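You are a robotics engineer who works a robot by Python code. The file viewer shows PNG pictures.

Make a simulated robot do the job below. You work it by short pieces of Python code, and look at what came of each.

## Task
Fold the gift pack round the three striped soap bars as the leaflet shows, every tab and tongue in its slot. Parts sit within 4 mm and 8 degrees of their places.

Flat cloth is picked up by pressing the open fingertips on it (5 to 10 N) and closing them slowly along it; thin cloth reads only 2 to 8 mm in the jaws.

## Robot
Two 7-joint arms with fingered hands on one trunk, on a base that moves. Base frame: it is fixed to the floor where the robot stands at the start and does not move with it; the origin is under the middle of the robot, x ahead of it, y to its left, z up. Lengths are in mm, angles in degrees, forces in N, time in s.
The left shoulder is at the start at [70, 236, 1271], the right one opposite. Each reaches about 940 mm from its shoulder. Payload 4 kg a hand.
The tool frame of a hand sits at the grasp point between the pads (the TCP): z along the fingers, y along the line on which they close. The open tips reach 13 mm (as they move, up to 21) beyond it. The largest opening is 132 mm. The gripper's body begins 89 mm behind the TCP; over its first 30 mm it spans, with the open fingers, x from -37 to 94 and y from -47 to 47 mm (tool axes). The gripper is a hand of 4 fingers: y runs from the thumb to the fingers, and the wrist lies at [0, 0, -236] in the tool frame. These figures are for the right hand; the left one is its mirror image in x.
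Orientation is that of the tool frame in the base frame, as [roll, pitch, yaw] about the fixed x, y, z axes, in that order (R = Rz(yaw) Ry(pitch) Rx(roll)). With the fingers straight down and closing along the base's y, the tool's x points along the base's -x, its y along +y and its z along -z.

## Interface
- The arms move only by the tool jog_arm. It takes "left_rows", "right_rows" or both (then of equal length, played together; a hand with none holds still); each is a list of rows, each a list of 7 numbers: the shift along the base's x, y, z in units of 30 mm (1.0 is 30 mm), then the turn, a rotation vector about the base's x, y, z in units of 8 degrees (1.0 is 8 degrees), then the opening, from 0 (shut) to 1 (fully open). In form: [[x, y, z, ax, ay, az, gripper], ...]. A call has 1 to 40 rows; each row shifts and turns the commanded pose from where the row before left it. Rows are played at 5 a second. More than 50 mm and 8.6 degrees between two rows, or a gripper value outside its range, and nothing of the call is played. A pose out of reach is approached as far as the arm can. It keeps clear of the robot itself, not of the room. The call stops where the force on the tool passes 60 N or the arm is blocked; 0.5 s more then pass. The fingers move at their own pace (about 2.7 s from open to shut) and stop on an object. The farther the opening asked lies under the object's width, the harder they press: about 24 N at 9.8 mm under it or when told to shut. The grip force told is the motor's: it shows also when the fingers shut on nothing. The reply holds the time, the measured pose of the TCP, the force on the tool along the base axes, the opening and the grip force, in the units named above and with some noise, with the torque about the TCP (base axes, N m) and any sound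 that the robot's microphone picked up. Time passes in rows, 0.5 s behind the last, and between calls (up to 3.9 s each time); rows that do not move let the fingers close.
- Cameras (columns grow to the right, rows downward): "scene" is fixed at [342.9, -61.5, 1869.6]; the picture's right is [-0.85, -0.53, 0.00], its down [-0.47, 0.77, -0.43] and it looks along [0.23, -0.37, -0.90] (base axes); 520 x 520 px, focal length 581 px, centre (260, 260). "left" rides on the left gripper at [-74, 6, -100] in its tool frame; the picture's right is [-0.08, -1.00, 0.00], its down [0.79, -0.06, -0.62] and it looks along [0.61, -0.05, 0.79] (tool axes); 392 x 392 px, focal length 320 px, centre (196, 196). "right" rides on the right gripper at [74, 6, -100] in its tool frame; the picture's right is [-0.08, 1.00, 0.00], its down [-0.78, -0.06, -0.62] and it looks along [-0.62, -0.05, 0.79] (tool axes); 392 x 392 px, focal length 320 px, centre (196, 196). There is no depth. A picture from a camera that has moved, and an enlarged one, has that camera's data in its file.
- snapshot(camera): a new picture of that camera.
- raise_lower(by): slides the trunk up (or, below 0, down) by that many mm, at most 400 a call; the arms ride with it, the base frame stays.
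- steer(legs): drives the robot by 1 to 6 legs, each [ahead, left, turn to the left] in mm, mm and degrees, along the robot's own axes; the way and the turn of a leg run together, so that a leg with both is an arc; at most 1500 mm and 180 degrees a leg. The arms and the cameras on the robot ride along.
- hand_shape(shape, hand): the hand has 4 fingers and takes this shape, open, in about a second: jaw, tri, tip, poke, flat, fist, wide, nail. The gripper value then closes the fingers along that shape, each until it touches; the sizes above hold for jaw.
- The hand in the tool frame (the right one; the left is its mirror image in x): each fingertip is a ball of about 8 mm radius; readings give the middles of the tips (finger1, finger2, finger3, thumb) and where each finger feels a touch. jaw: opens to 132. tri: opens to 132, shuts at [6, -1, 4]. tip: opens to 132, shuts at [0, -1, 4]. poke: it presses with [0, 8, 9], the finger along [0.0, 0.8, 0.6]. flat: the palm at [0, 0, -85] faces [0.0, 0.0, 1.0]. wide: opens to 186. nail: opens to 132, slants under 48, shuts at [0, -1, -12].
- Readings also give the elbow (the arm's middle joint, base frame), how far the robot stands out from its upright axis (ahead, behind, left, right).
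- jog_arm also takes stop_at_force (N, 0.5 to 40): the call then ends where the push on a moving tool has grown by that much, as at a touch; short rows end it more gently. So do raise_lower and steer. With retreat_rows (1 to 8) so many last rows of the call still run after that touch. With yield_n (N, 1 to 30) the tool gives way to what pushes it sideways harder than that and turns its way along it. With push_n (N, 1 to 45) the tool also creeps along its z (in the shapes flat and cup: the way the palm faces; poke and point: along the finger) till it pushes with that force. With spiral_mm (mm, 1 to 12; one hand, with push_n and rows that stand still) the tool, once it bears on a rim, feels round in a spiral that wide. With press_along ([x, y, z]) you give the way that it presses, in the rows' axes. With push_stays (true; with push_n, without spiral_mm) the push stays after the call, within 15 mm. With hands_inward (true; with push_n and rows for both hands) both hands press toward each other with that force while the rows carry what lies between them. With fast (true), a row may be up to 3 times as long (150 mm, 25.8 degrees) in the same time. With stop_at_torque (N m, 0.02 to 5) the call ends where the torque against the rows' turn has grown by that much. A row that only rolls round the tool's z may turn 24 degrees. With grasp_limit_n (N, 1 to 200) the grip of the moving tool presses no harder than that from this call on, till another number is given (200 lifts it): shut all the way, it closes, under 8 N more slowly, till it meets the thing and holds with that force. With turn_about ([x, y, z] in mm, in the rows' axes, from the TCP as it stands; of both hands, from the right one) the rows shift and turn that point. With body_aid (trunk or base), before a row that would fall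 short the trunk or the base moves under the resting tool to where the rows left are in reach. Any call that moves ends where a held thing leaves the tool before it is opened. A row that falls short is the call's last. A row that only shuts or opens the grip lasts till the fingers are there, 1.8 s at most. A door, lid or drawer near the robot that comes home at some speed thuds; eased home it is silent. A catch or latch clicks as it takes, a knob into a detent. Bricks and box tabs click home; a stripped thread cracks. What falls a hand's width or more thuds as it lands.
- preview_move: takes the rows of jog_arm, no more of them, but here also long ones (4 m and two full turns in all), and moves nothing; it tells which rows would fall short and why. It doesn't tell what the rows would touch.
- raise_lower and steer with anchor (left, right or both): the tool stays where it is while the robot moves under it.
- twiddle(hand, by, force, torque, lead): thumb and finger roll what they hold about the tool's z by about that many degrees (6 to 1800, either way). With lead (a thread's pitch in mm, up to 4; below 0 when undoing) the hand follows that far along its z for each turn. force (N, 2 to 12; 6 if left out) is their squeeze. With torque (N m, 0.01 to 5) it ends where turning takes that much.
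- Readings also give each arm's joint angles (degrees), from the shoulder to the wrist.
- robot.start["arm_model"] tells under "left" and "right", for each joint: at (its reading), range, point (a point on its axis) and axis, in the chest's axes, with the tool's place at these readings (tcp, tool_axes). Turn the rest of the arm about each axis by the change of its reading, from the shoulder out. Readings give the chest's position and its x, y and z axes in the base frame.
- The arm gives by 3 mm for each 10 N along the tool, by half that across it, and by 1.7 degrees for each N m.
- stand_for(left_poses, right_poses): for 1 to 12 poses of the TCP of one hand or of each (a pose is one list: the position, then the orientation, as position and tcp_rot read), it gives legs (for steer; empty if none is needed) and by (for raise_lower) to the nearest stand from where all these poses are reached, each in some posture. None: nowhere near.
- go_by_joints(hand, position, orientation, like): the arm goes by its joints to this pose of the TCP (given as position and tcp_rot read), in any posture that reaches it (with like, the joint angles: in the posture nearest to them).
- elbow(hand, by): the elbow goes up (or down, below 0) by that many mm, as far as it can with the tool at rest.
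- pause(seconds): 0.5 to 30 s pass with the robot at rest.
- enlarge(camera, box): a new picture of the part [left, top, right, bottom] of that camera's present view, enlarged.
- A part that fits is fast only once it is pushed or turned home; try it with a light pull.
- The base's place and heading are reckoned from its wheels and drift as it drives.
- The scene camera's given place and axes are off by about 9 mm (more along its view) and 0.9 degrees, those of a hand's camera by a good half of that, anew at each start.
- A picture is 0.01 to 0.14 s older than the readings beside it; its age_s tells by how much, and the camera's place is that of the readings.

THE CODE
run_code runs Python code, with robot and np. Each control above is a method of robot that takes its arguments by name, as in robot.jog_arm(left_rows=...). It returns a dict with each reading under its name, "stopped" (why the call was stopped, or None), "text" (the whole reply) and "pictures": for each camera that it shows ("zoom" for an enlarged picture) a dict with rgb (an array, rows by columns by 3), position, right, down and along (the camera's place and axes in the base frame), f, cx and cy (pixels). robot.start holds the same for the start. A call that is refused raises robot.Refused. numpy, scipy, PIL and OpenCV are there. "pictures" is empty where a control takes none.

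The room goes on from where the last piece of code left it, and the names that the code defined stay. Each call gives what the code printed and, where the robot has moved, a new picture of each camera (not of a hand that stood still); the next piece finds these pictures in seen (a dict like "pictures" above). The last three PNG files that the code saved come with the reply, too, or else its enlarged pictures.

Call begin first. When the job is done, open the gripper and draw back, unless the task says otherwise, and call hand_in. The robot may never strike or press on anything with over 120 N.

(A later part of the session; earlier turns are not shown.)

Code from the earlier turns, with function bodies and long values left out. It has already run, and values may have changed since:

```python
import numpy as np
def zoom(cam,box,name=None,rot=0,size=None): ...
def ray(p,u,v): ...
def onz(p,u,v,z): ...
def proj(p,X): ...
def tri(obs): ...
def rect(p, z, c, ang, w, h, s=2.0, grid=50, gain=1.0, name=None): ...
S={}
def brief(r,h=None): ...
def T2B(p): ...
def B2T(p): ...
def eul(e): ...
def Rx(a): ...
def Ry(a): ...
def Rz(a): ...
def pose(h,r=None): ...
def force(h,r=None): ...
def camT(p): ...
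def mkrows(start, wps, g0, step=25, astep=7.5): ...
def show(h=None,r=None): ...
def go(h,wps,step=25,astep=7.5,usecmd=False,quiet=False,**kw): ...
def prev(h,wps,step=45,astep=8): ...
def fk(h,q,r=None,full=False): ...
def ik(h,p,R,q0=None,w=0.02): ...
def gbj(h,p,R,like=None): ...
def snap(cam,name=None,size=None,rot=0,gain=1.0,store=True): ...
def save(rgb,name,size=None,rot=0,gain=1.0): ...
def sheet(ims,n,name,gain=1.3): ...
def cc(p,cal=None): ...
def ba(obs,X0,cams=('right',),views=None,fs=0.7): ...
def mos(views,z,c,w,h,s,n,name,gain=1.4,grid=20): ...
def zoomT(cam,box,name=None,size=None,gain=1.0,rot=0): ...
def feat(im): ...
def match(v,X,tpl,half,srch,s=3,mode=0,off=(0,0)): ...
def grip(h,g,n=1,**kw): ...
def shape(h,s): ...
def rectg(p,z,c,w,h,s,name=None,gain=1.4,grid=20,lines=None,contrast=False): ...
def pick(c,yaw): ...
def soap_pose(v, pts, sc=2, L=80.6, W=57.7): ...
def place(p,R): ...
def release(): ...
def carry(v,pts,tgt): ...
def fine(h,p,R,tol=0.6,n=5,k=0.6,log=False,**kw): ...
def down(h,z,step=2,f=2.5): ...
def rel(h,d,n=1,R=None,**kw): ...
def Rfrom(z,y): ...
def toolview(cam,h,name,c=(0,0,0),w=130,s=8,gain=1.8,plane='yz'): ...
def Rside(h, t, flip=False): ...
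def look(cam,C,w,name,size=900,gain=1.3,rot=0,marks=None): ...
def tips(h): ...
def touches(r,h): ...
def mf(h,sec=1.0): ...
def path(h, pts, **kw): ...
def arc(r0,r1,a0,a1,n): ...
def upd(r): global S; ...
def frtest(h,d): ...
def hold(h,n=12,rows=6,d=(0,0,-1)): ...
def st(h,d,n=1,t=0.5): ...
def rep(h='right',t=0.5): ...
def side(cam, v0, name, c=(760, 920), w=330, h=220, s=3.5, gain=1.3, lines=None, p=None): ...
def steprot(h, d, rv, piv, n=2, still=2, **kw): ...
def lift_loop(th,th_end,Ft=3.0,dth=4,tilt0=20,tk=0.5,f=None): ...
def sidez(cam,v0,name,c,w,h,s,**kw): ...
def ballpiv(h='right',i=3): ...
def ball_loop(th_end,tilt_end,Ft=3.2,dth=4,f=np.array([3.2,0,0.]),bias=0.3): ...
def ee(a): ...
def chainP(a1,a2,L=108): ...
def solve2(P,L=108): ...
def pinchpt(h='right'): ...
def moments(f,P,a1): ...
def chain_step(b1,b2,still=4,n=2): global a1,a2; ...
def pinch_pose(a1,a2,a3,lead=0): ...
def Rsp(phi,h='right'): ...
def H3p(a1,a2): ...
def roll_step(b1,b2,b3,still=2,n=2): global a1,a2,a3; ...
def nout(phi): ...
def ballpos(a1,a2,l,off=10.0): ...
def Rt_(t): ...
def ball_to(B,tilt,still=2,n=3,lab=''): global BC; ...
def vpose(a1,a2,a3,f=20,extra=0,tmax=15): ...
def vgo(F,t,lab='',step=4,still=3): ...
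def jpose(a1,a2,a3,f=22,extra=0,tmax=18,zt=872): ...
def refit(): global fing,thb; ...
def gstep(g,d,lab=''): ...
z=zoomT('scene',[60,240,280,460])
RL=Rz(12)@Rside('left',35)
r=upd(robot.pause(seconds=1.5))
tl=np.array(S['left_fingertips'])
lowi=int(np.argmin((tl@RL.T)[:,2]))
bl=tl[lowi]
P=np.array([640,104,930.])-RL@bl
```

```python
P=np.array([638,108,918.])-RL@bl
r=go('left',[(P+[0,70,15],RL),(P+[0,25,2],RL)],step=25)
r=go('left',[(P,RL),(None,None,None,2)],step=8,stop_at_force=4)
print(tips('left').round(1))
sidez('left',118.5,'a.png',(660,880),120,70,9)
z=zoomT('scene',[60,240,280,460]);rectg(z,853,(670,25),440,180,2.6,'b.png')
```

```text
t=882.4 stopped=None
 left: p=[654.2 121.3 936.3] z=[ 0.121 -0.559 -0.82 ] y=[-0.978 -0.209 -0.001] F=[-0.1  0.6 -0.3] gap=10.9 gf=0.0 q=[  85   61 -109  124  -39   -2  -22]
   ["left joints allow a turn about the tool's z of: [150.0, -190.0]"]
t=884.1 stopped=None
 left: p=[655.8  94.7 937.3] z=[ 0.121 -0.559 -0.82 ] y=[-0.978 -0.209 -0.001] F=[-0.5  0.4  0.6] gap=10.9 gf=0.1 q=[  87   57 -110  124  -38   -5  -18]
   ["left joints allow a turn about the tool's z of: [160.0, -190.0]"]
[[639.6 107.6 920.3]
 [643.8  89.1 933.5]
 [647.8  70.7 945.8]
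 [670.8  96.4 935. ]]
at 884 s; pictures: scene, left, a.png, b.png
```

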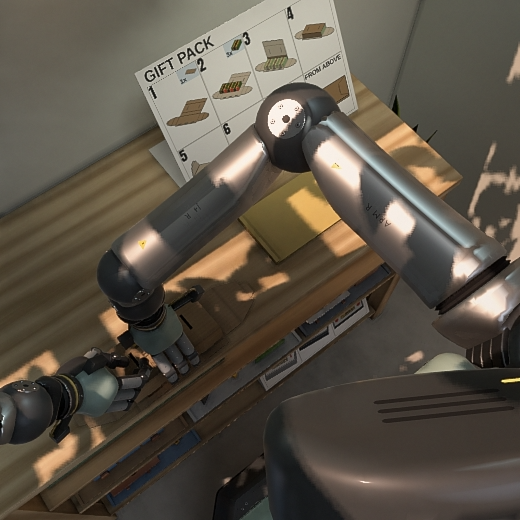

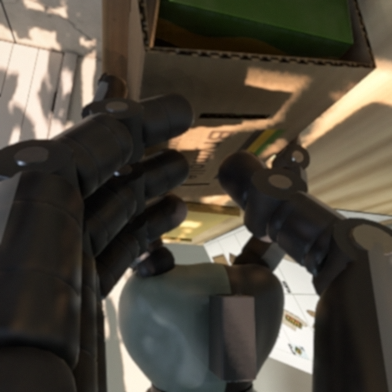

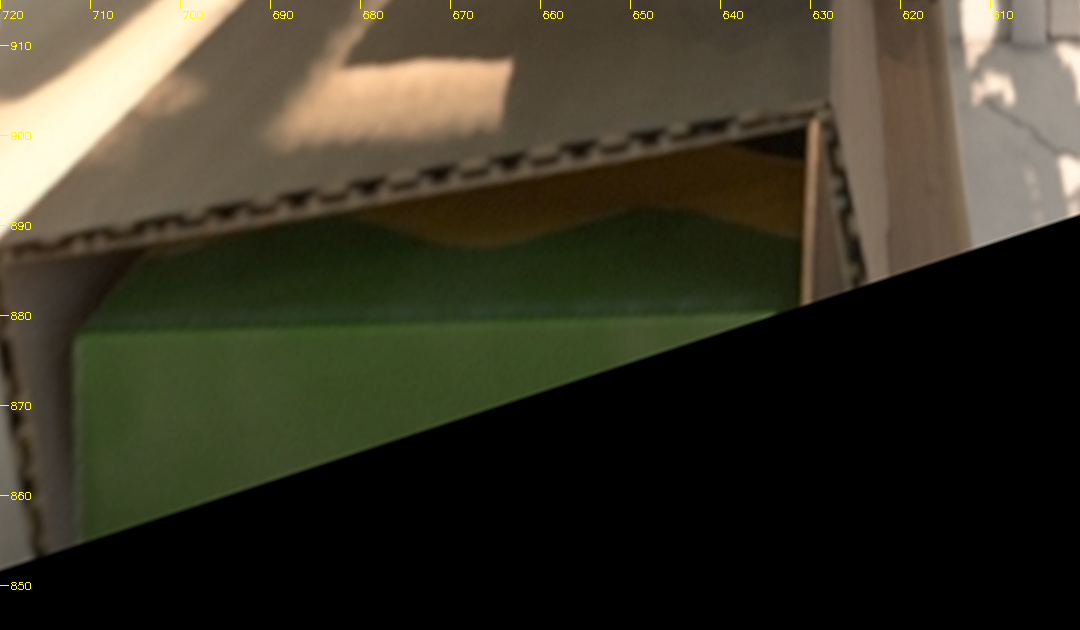

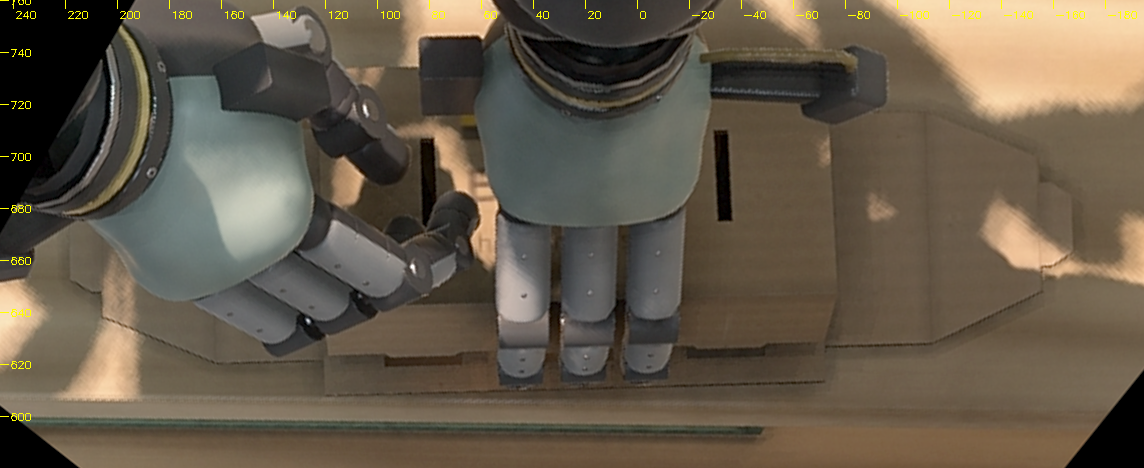

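```python
def both(lab=''):
    r=upd(robot.pause(seconds=0.6))
    print(lab,'L',tips('left')[0].round(1),B2T(r['left_mean force']).round(1),touches(r,'left'),'\n   R',tips('right')[[1,3]].round(1).tolist(),B2T(r['right_mean force']).round(1),touches(r,'right'),r.get('sound',''))
def snd(r):
    return [l for l in r['text'].split('\n') if 'sound' in l or 'click' in l or 'thud' in l]
p,R=pose('left')
r=go('left',[(p+[-1.5,0,-15],R)],step=2.5,stop_at_force=5,quiet=True);print(r['stopped'],snd(r));both()
sidez('left',118.5,'a.png',(660,880),120,70,9)
z=zoomT('scene',[110,290,240,420]);rectg(z,853,(640,25),240,90,5,'b.png')
```

```text
None []
 L [637.1 108.7 904. ] [-0.2 -0.5  0.8] [[638.9, 107.8, 893.4], None, None, None] 
   R [[614.1, 24.1, 872.0], [732.7, 27.3, 870.3]] [-1.  -0.4 -0.7] [[622.7, 1.8, 871.1], None, None, None]
at 886 s; pictures: scene, left, a.png, b.png
```

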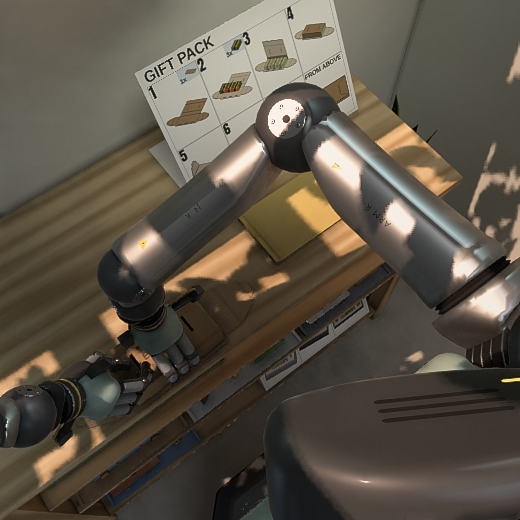

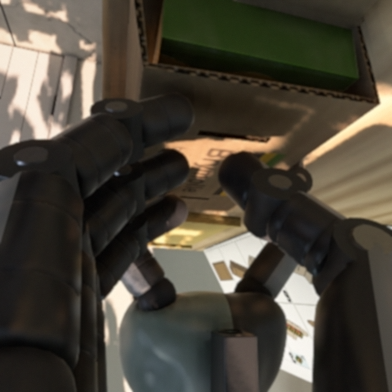

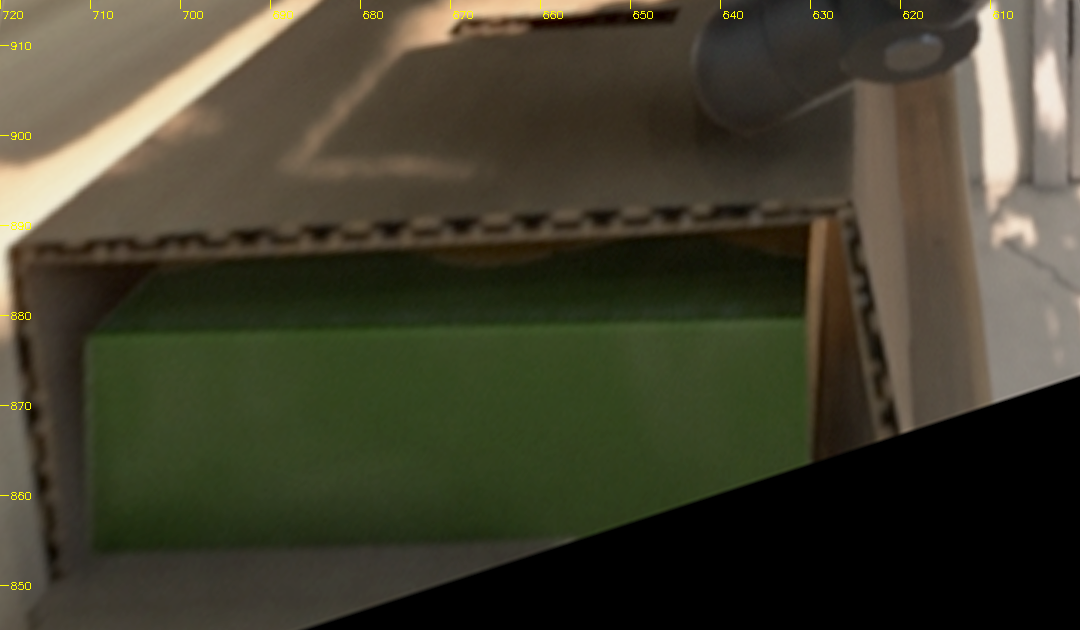

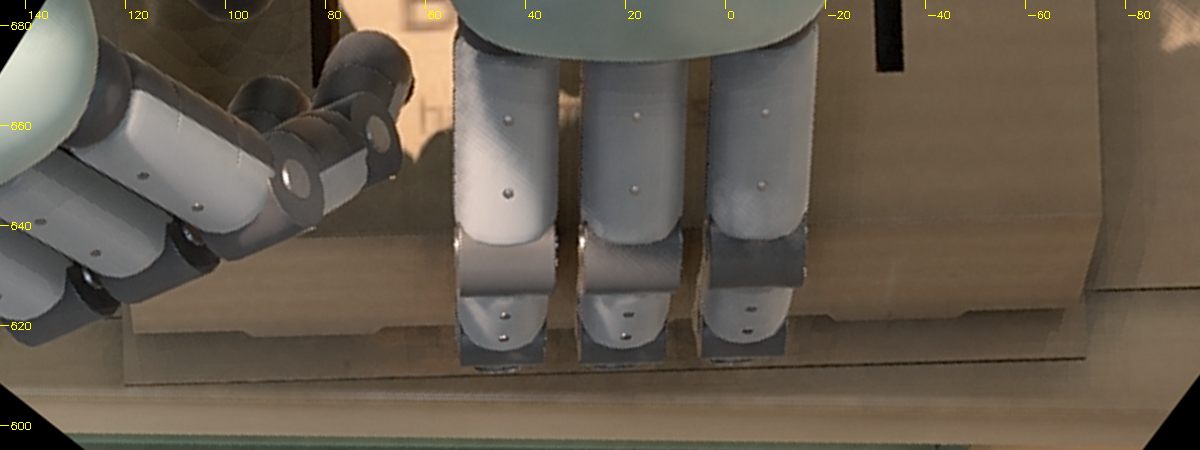

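```python
refit()
vgo(np.array([613.0,24.2,864.0]),-1.5,'low')
both()
r=rel('left',[0,0,-2.5],2);print(snd(r));both()
sidez('left',118.5,'a.png',(660,880),120,70,9)
z=zoomT('scene',[110,290,240,420]);rectg(z,853,(640,25),240,90,5,'b.png')
```

```text
low [[612.6, 24.6, 863.5], [731.2, 27.0, 868.5]] want [613.   24.2 864. ] [-1.58 -0.55  0.67] [[620.6, 1.5, 862.1], None, [618.8, 48.4, 861.4], None]  False 
 L [637.1 108.6 903.9] [-0.4 -0.3  0.2] None 
   R [[612.6, 24.5, 863.5], [731.2, 27.1, 868.5]] [-1.6 -1.   0.7] [[621.4, 1.9, 861.7], None, [619.3, 48.0, 861.7], None] 
[]
 L [637.1 109.2 904.5] [-0.7 -0.3  2.4] [[638.2, 108.6, 893.7], None, None, None] 
   R [[612.6, 24.7, 863.5], [731.1, 27.3, 868.5]] [-1.3 -0.5  0.7] [[621.3, 2.5, 861.9], None, [620.2, 47.5, 861.5], None]
at 890 s; pictures: scene, right, a.png, b.png
```

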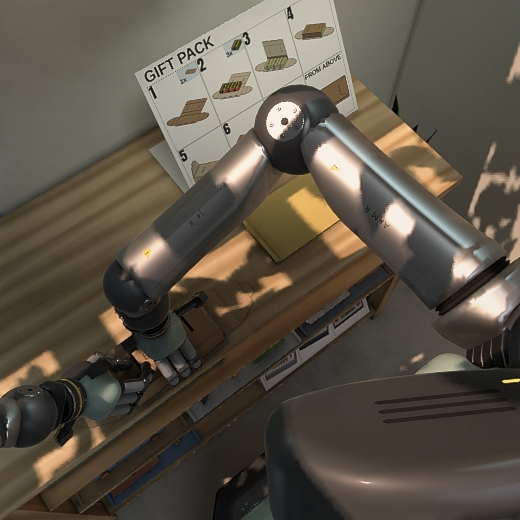

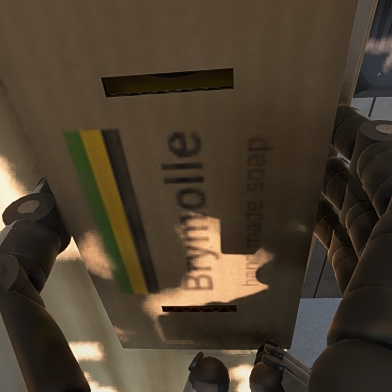

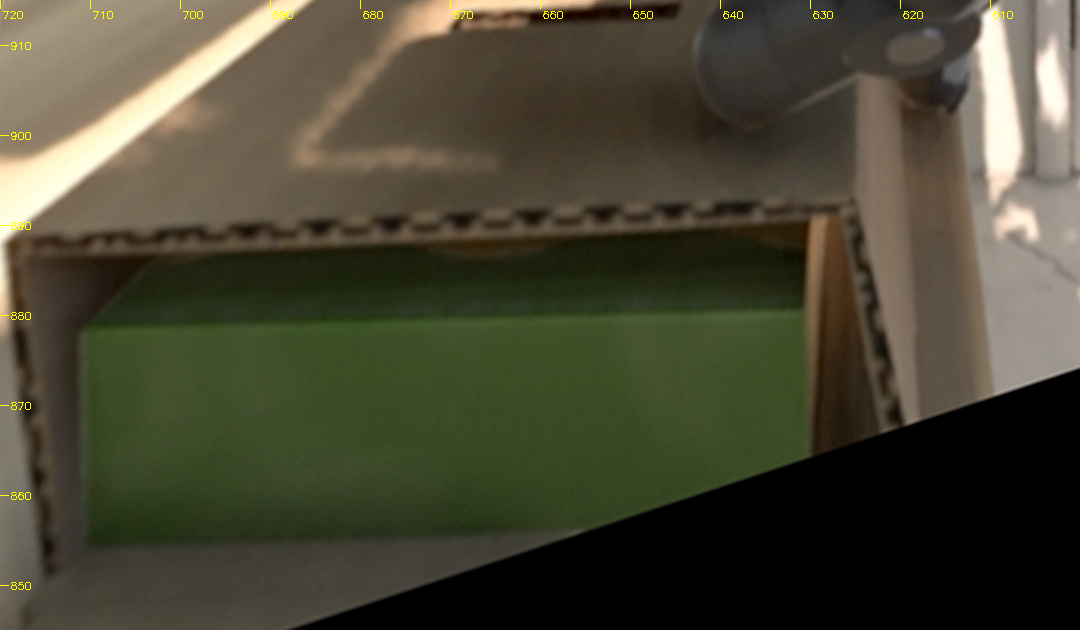

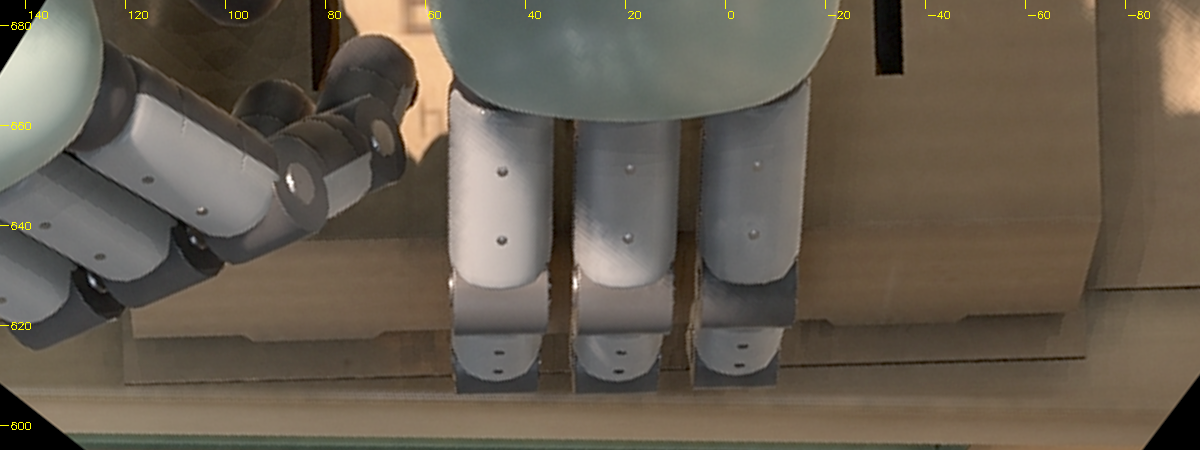

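```python
for i in range(4):
    r=rel('right',[1.3,0,0],1);print(snd(r));both(str(i))
    fl=B2T(S['left_mean force']);fr=B2T(S['right_mean force'])
    if fl[2]<1.2 or fr[0]<-5: break
sidez('left',118.5,'a.png',(660,880),120,70,9)
z=zoomT('scene',[110,290,240,420]);rectg(z,853,(640,25),240,90,5,'b.png')
```

```text
[]
0 L [635.9 107.2 903. ] [ 0.1 -0.6  4. ] [[638.0, 106.5, 892.8], None, None, None] 
   R [[613.1, 24.4, 863.7], [731.7, 26.8, 868.7]] [-2.   0.5 -0.4] [[621.9, 1.8, 862.2], None, [619.5, 47.7, 862.1], None] 
[]
1 L [636.1 107.1 902.8] [ 0.5 -0.3  3.7] [[637.5, 105.9, 892.7], None, None, None] 
   R [[614.7, 24.4, 864.0], [733.3, 27.0, 868.5]] [-2.6 -0.3  1.2] [[622.0, 2.1, 862.3], [621.5, 24.9, 862.1], [621.4, 48.2, 862.0], None] 
[]
2 L [638.8 108.6 902.3] [1.2 0.5 4. ] [[640.2, 108.0, 891.8], None, None, None] 
   R [[614.4, 23.2, 864.1], [732.6, 26.2, 868.3]] [-2.9 -0.4 -0.3] [[623.8, 0.6, 862.1], [622.6, 23.5, 863.0], [622.2, 47.1, 862.1], None] 
[]
3 L [639.  108.5 902.1] [ 1.2 -0.   3.4] [[639.8, 108.2, 891.3], None, None, None] 
   R [[616.0, 24.5, 865.7], [734.0, 26.5, 869.7]] [-3.1 -0.7 -0.4] [None, [622.9, 23.2, 863.7], [622.1, 46.7, 863.8], None]
at 895 s; pictures: scene, right, a.png, b.png
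```

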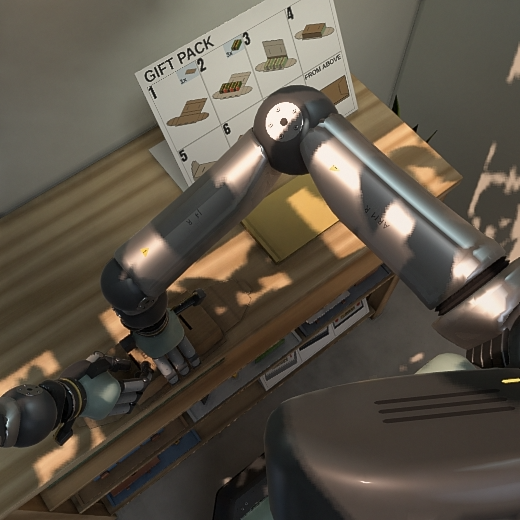

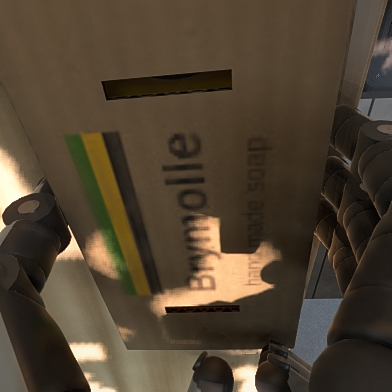

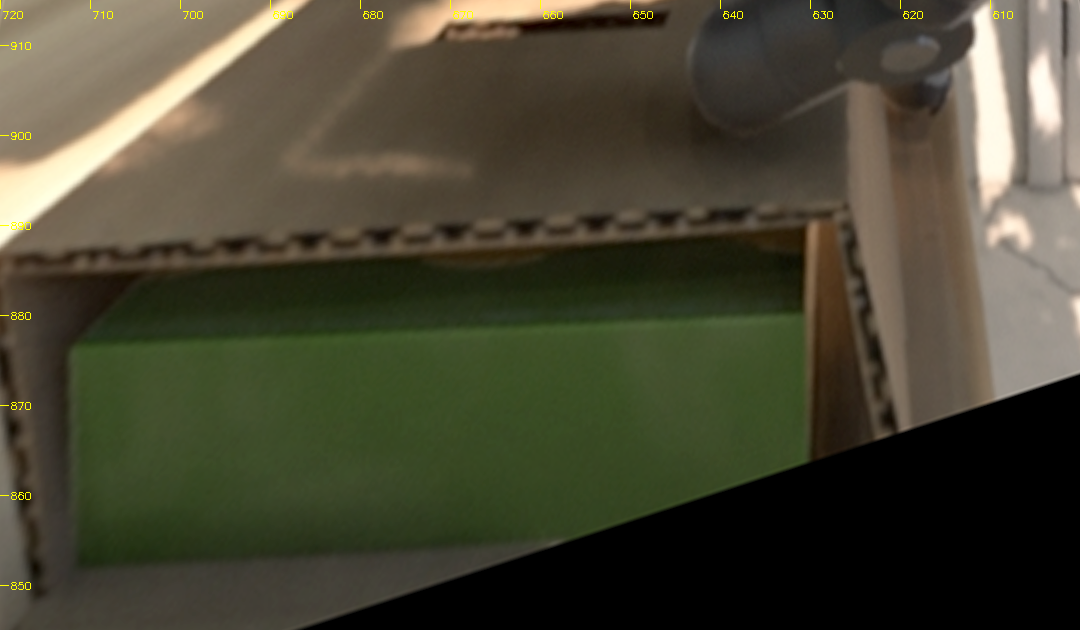

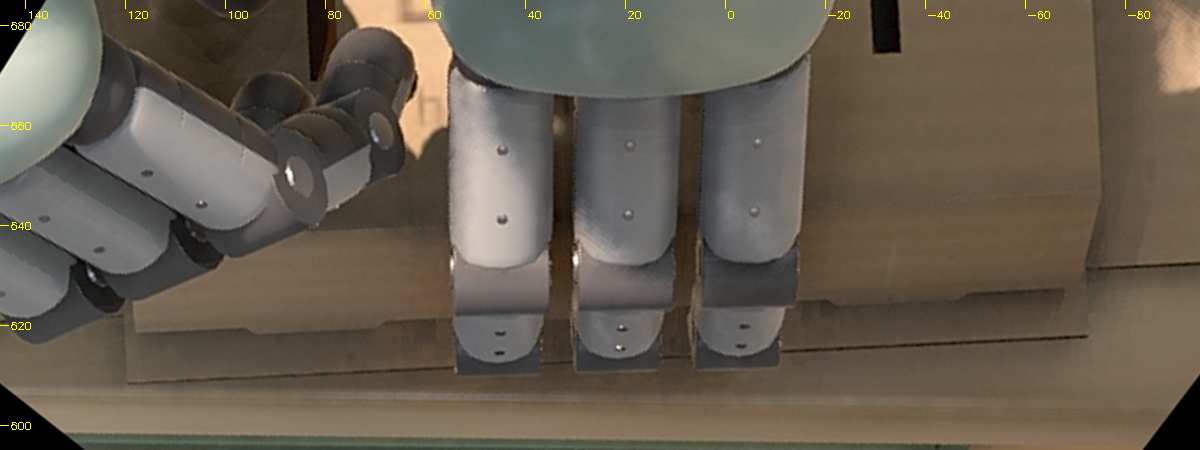

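```python
YAW=2.7
vgo(np.array([613.5,24.5,864.0]),-2.0,'recentre');both()
r=grip('right',0.6,1,grasp_limit_n=4);print(r['stopped'],snd(r),r['right_finger_gap'],r['right_gripper_force']);both();print(S['right_finger_gap'],S['right_gripper_force'])
sidez('left',118.5,'a.png',(660,880),120,70,9)
z=zoomT('scene',[110,290,240,420]);rectg(z,853,(640,25),240,90,5,'b.png')
```

```text
recentre [[614.9, 26.0, 862.5], [732.8, 30.6, 868.1]] want [613.5  24.5 864. ] [-1.52 -0.89  0.83] [None, [622.3, 25.9, 860.9], [621.5, 48.9, 860.1], None]  False 
 L [638.6 108.6 901.8] [1.3 0.6 5.2] [[639.7, 108.1, 890.9], None, None, None] 
   R [[614.9, 26.1, 862.4], [732.8, 30.5, 868.0]] [-1.5 -1.   1. ] [None, [622.4, 25.3, 860.8], [621.3, 48.7, 859.9], None] 
None [] 98.7 4.2
 L [637.4 108.7 901.8] [0.6 0.5 4.4] [[638.8, 108.2, 891.7], None, None, None] 
   R [[614.9, 26.3, 862.3], [729.5, 30.4, 867.4]] [-1.5 -0.1 -0.1] [[624.1, 3.0, 859.8], [622.5, 25.6, 861.3], [621.3, 48.8, 861.4], [722.6, 30.1, 889.0]] 
98.9 4.0
at 898 s; pictures: scene, a.png, b.png
```

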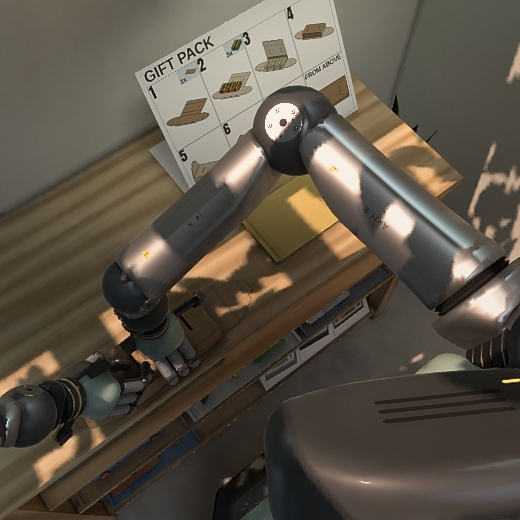

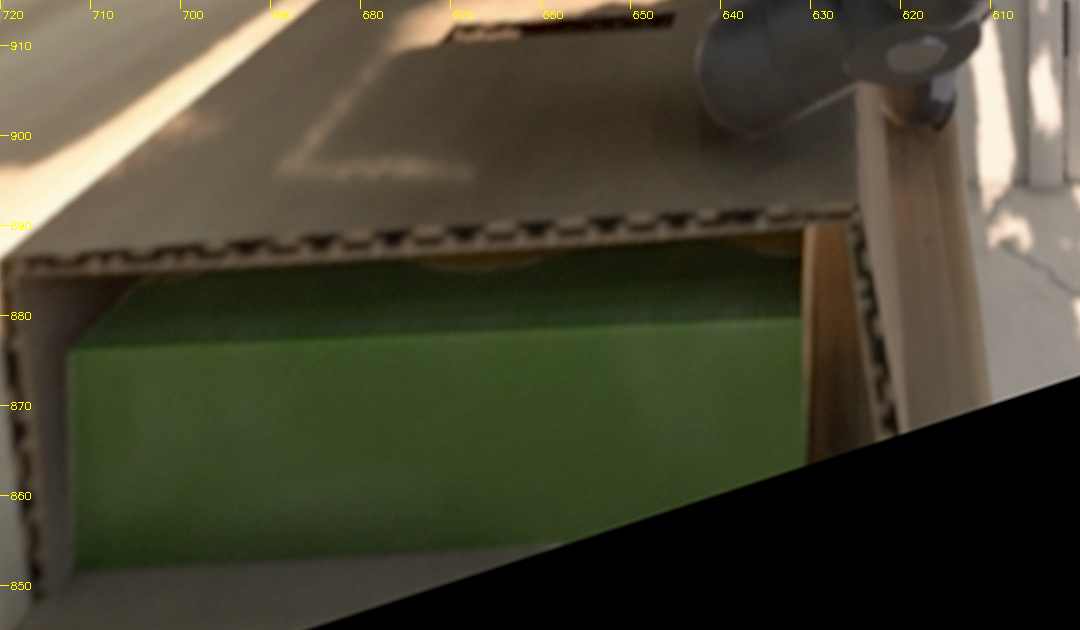

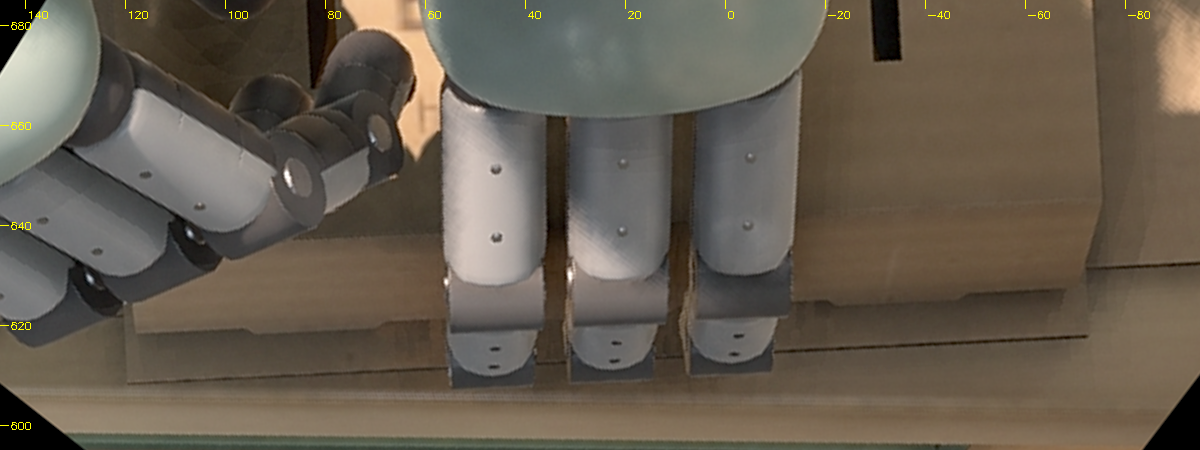

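```python
for lim in (6,8):
    r=grip('right',0.6,3,grasp_limit_n=lim);print(lim,r['stopped'],snd(r),r['right_finger_gap'],r['right_gripper_force']);both();print(S['right_finger_gap'],S['right_gripper_force'])
    if B2T(S['left_mean force'])[2]<1.8 or S['right_finger_gap']<93: break
sidez('left',118.5,'a.png',(660,880),120,70,9)
z=zoomT('scene',[110,290,240,420]);rectg(z,853,(640,25),240,90,5,'b.png')
```

```text
6 None [] 98.0 5.8
 L [635.3 108.8 903.1] [-0.6  0.2  4.7] [[636.9, 107.9, 893.6], None, None, None] 
   R [[616.7, 26.4, 861.2], [728.1, 30.4, 867.2]] [-0.8  0.  -0. ] [[624.6, 2.6, 860.5], [623.2, 26.0, 860.6], [622.8, 48.7, 861.8], [722.2, 30.3, 887.7]] 
98.0 6.2
8 None ['heard: click, click, click'] 93.2 7.8
 L [636.2 107.2 903.6] [-1.1  0.5  3.8] [[636.7, 106.5, 892.0], None, None, None] 
   R [[619.2, 26.4, 862.4], [728.0, 29.7, 868.7]] [ 0.  -0.1 -0. ] [[624.8, 2.8, 859.2], [625.0, 26.1, 860.9], [624.9, 48.6, 862.6], [721.5, 29.9, 888.7]] 
92.6 8.1
at 901 s; pictures: scene, right, a.png, b.png
```

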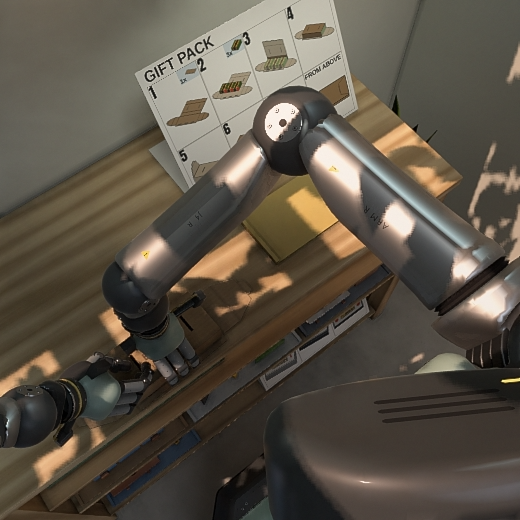

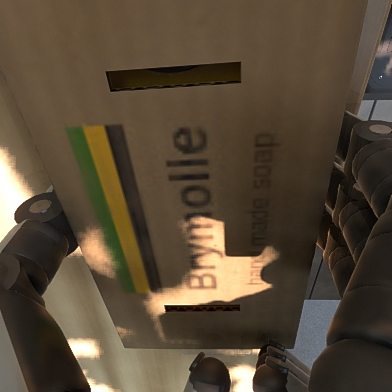

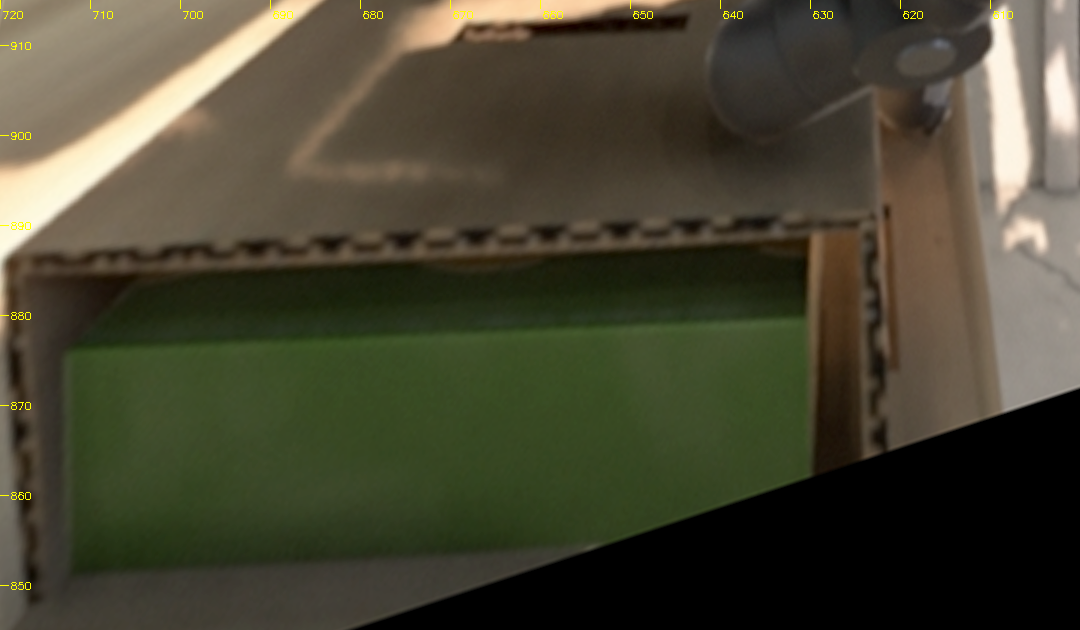

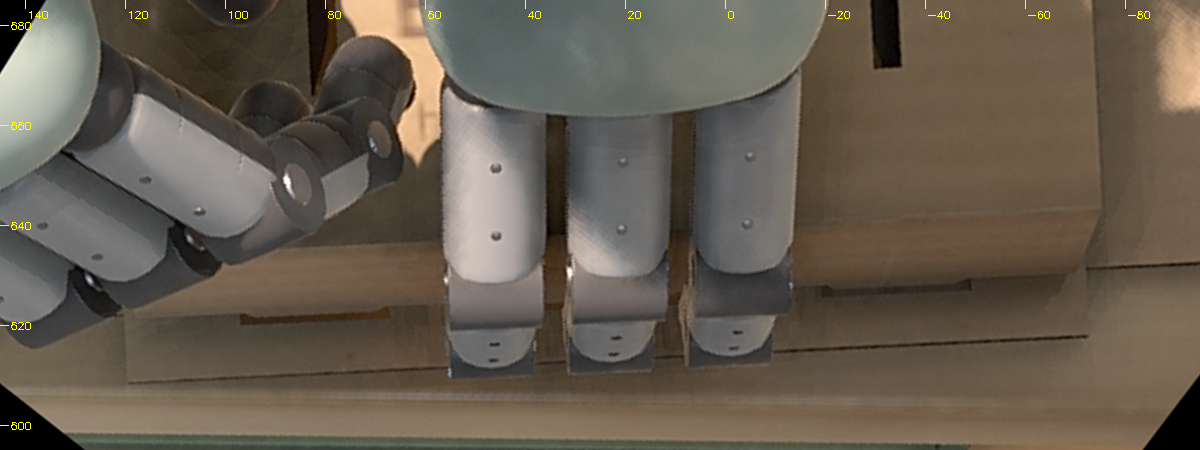

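```python
r=rel('left',[0,0,-2],2);print(snd(r));both()
r=grip('right',0.9,1,grasp_limit_n=200);print(r['stopped'],snd(r));both()
p,R=pose('left')
r=go('left',[(p+[0,5,25],R)],step=8,quiet=True);print(r['stopped'],snd(r))
r=go('left',[(p+[0,90,40],R),(np.array([664,299,930.]),Rside('left',47),1.0)],quiet=True);print(r['stopped'],snd(r))
both()
sidez('left',118.5,'a.png',(670,880),150,80,8)
z=zoomT('scene',[60,240,280,460]);rectg(z,853,(670,25),440,180,2.6,'b.png')
```

```text
[]
 L [635.1 108.2 900.8] [-1.6 -0.3  7.5] [[637.4, 108.0, 890.4], None, None, None] 
   R [[619.0, 26.5, 862.4], [727.8, 29.8, 868.7]] [-0.2 -0.3 -0. ] [[623.2, 2.8, 859.7], [624.3, 25.1, 859.8], [625.0, 49.3, 862.5], [721.4, 30.2, 888.5]] 
None []
 L [635.1 108.7 900.1] [-0.6  0.2  5. ] [[637.0, 107.7, 889.9], None, None, None] 
   R [[605.9, 24.8, 862.6], [742.4, 31.5, 871.0]] [ 0.1  0.2 -0.1] None 
None []
None []
 L [589.9 309.  909.5] [-0.  -0.  -0.3] None 
   R [[606.1, 24.7, 862.3], [742.6, 31.7, 870.9]] [-0.1 -0.1  0.2] None
at 909 s; pictures: scene, right, left, a.png, b.png
```

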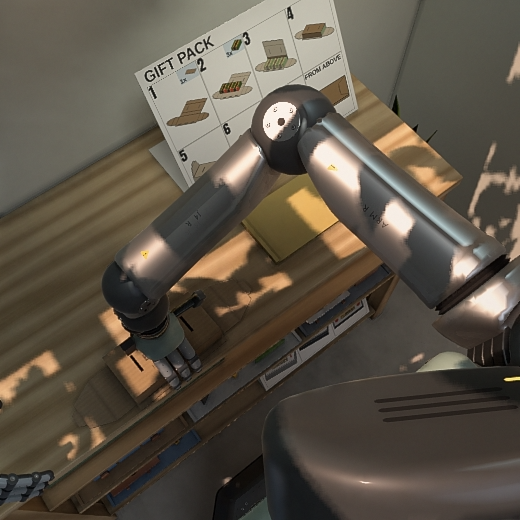

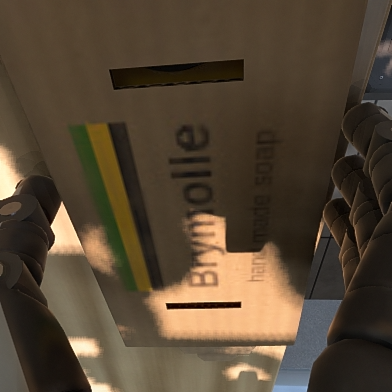

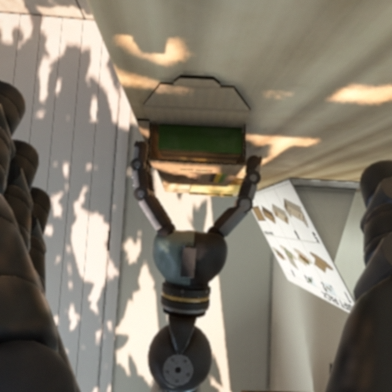

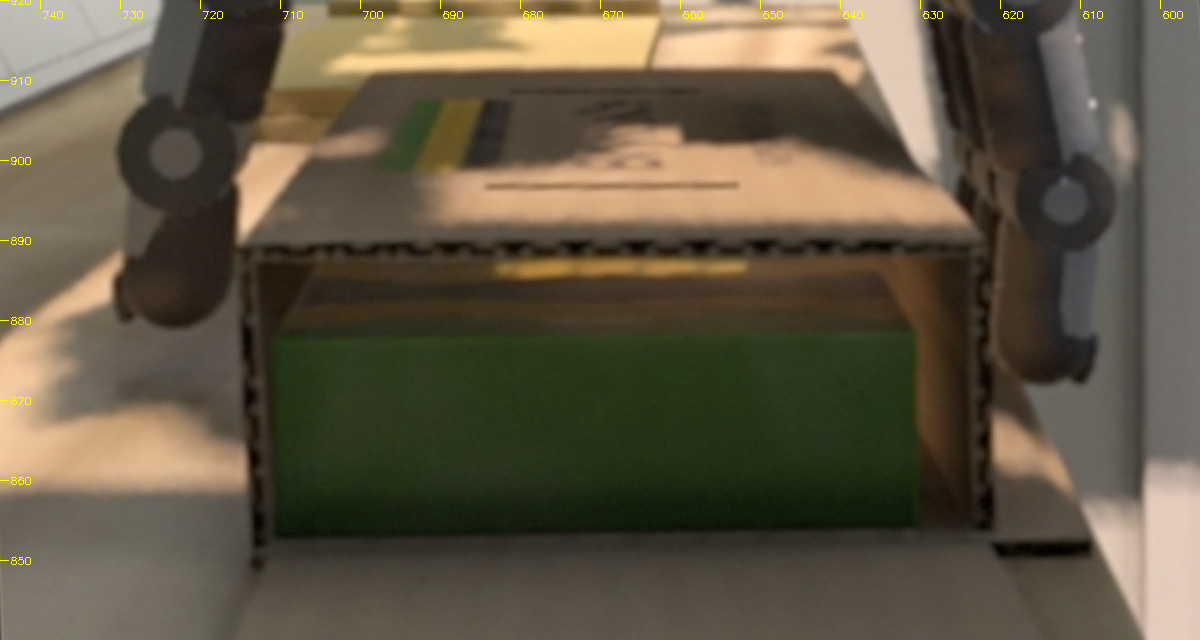

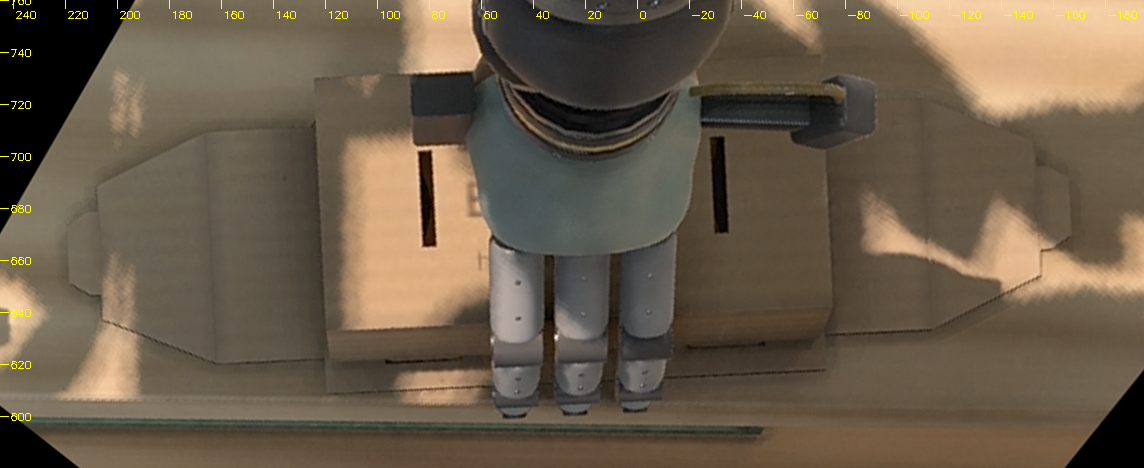

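```python
R=Rt_(-10.3);p=np.array([671.6,27,878.7])
go('right',[(p,R),(None,None,None,2)],step=5,astep=3,quiet=True);fine('right',p,R,tol=0.8,n=3)
print(tips('right').round(1))
r=grip('right',0.6,9,grasp_limit_n=4);print(r['stopped'],snd(r),r['right_finger_gap'],r['right_gripper_force']);both();print(S['right_finger_gap'],S['right_gripper_force'])
sidez('left',118.5,'a.png',(668,875),130,60,9)
```

```text
[[607.2   1.4 861.5]
 [606.6  24.5 861.2]
 [605.4  47.7 861.5]
 [740.5  29.3 886.8]]
None [] 92.7 4.0
 L [589.9 309.  909.5] [-0.1 -0.2  0.3] None 
   R [[620.4, 24.5, 864.0], [730.7, 30.0, 885.2]] [-1.2 -0.4  0. ] [[627.8, 2.1, 864.1], [626.3, 24.9, 863.5], [626.2, 46.8, 864.6], [722.4, 29.2, 890.4]] 
92.7 3.5
at 915 s; pictures: scene, right, a.png
```

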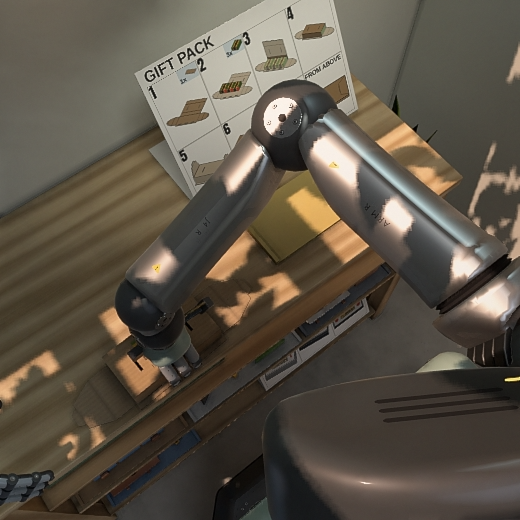

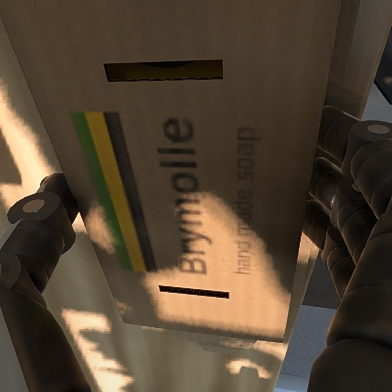

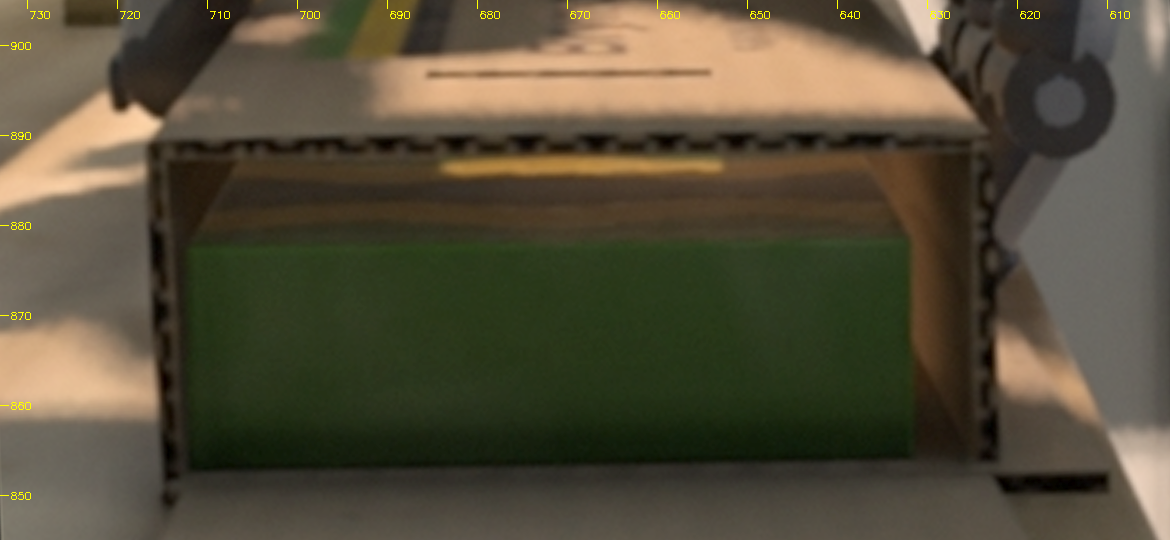

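```python
for lim,nm in ((6,'a.png'),(8,'b.png')):
    r=grip('right',0.6,3,grasp_limit_n=lim);print(lim,r['stopped'],snd(r),r['right_finger_gap'],r['right_gripper_force']);both();print(S['right_finger_gap'],S['right_gripper_force'])
    sidez('left',118.5,nm,(668,875),130,60,9)
    if S['right_finger_gap']<89: break
```

```text
6 None [] 91.2 4.9
 L [589.9 308.9 909.5] [0.  0.4 0.1] None 
   R [[620.6, 24.7, 864.0], [731.0, 30.0, 884.8]] [-0.9 -0.2 -0.1] [[629.1, 1.8, 863.9], [628.1, 24.4, 864.5], [625.8, 47.8, 864.1], [722.7, 29.2, 889.9]] 
91.2 5.7
8 None [] 91.2 7.2
 L [589.9 308.9 909.5] [ 0.2  0.4 -0.1] None 
   R [[621.5, 25.0, 864.4], [730.8, 30.0, 884.9]] [-1.2 -0.2  0.2] [[629.0, 2.0, 863.3], [627.8, 24.6, 864.3], [626.4, 47.7, 864.3], [723.0, 28.9, 890.5]] 
91.1 8.0
at 917 s; pictures: scene, a.png, b.png
```

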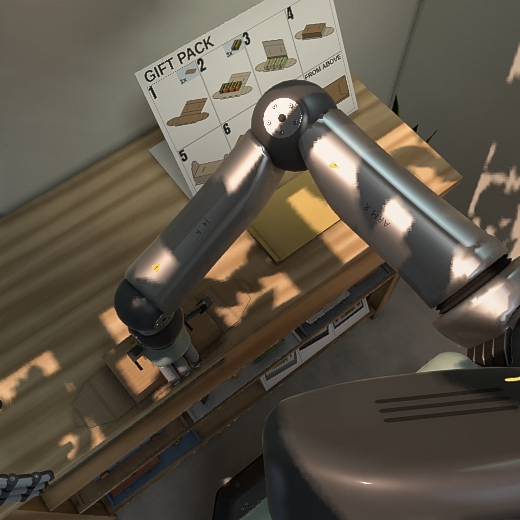

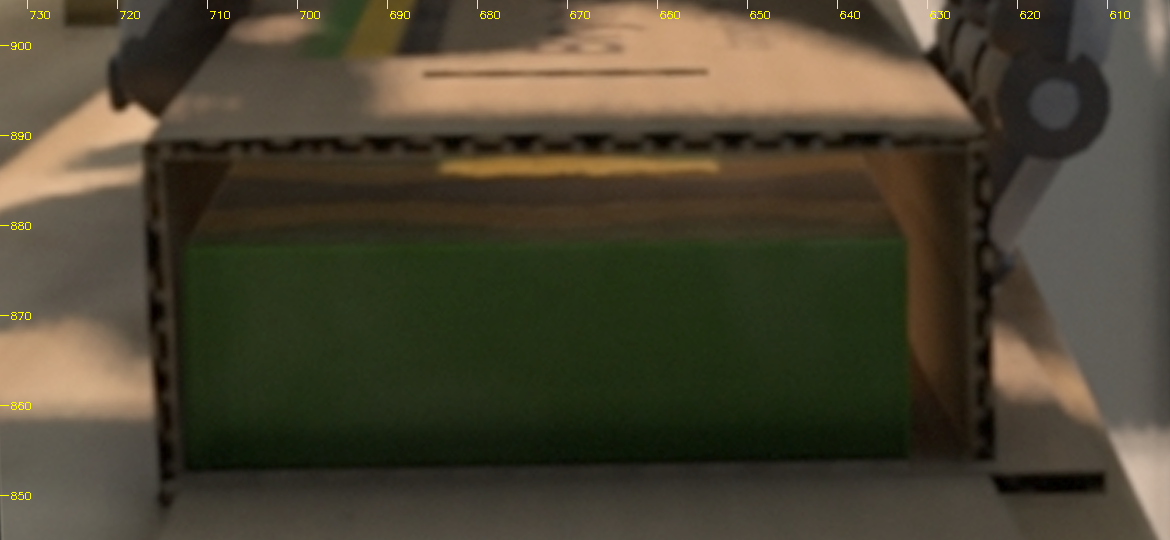

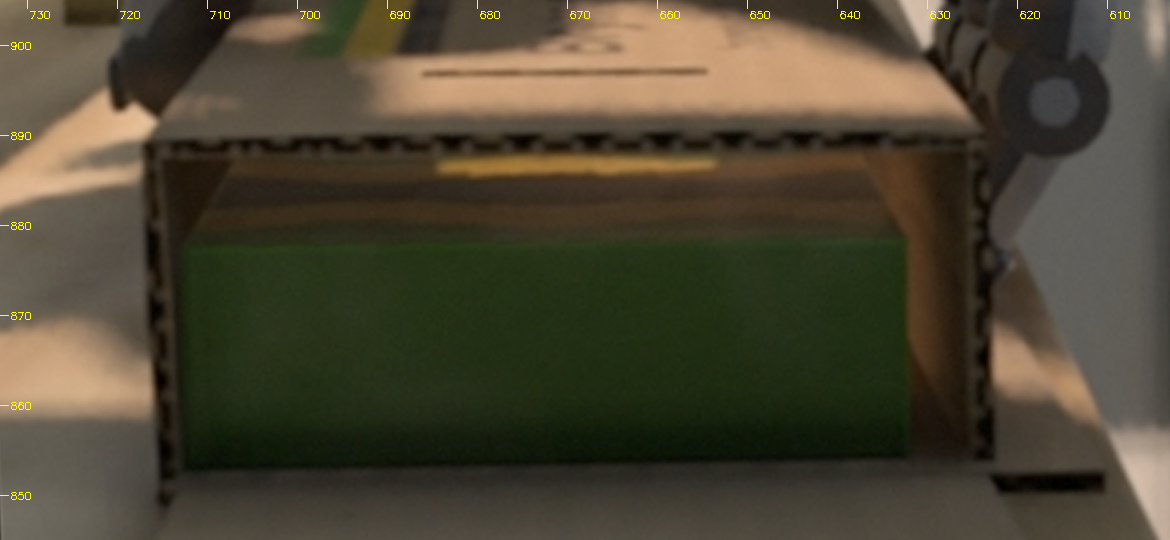

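```python
r=grip('right',0.88,1,grasp_limit_n=200);upd(robot.pause(seconds=0.5))
R=Rt_(0.5);p=np.array([674.0,27,873.0])
go('right',[(p,R),(None,None,None,2)],step=5,astep=3,quiet=True);fine('right',p,R,tol=0.8,n=3)
print(tips('right').round(1))
r=grip('right',0.5,9,grasp_limit_n=5);print(r['stopped'],snd(r),r['right_finger_gap'],r['right_gripper_force'])
r=grip('right',0.5,4,grasp_limit_n=14);both();print(S['right_finger_gap'],S['right_gripper_force'])
r=rel('right',[0,0,6],4);print(r['stopped'],snd(r));both()
sidez('left',118.5,'a.png',(668,878),130,64,9)
```

```text
[[608.9   2.  867.8]
 [608.1  24.2 868.7]
 [606.6  46.9 868.5]
 [742.3  31.  869.8]]
None [] 89.4 4.6
 L [590.  309.1 909.5] [-0.6  0.1 -0.3] None 
   R [[623.4, 25.3, 867.7], [729.2, 30.3, 868.1]] [-0. -0.  0.] [[629.8, 2.5, 868.3], [629.2, 25.5, 867.4], [628.5, 49.0, 867.7], [723.4, 29.1, 888.5]] 
87.3 14.2
None []
 L [590.  309.1 909.5] [ 0.1  0.3 -0.2] None 
   R [[623.8, 24.9, 874.1], [729.6, 29.7, 874.7]] [-0.1  0.3 -4.1] [[630.7, 2.1, 874.7], [628.8, 24.2, 874.4], [628.3, 47.7, 874.8], [722.8, 29.2, 895.4]]
at 928 s; pictures: scene, right, a.png
```

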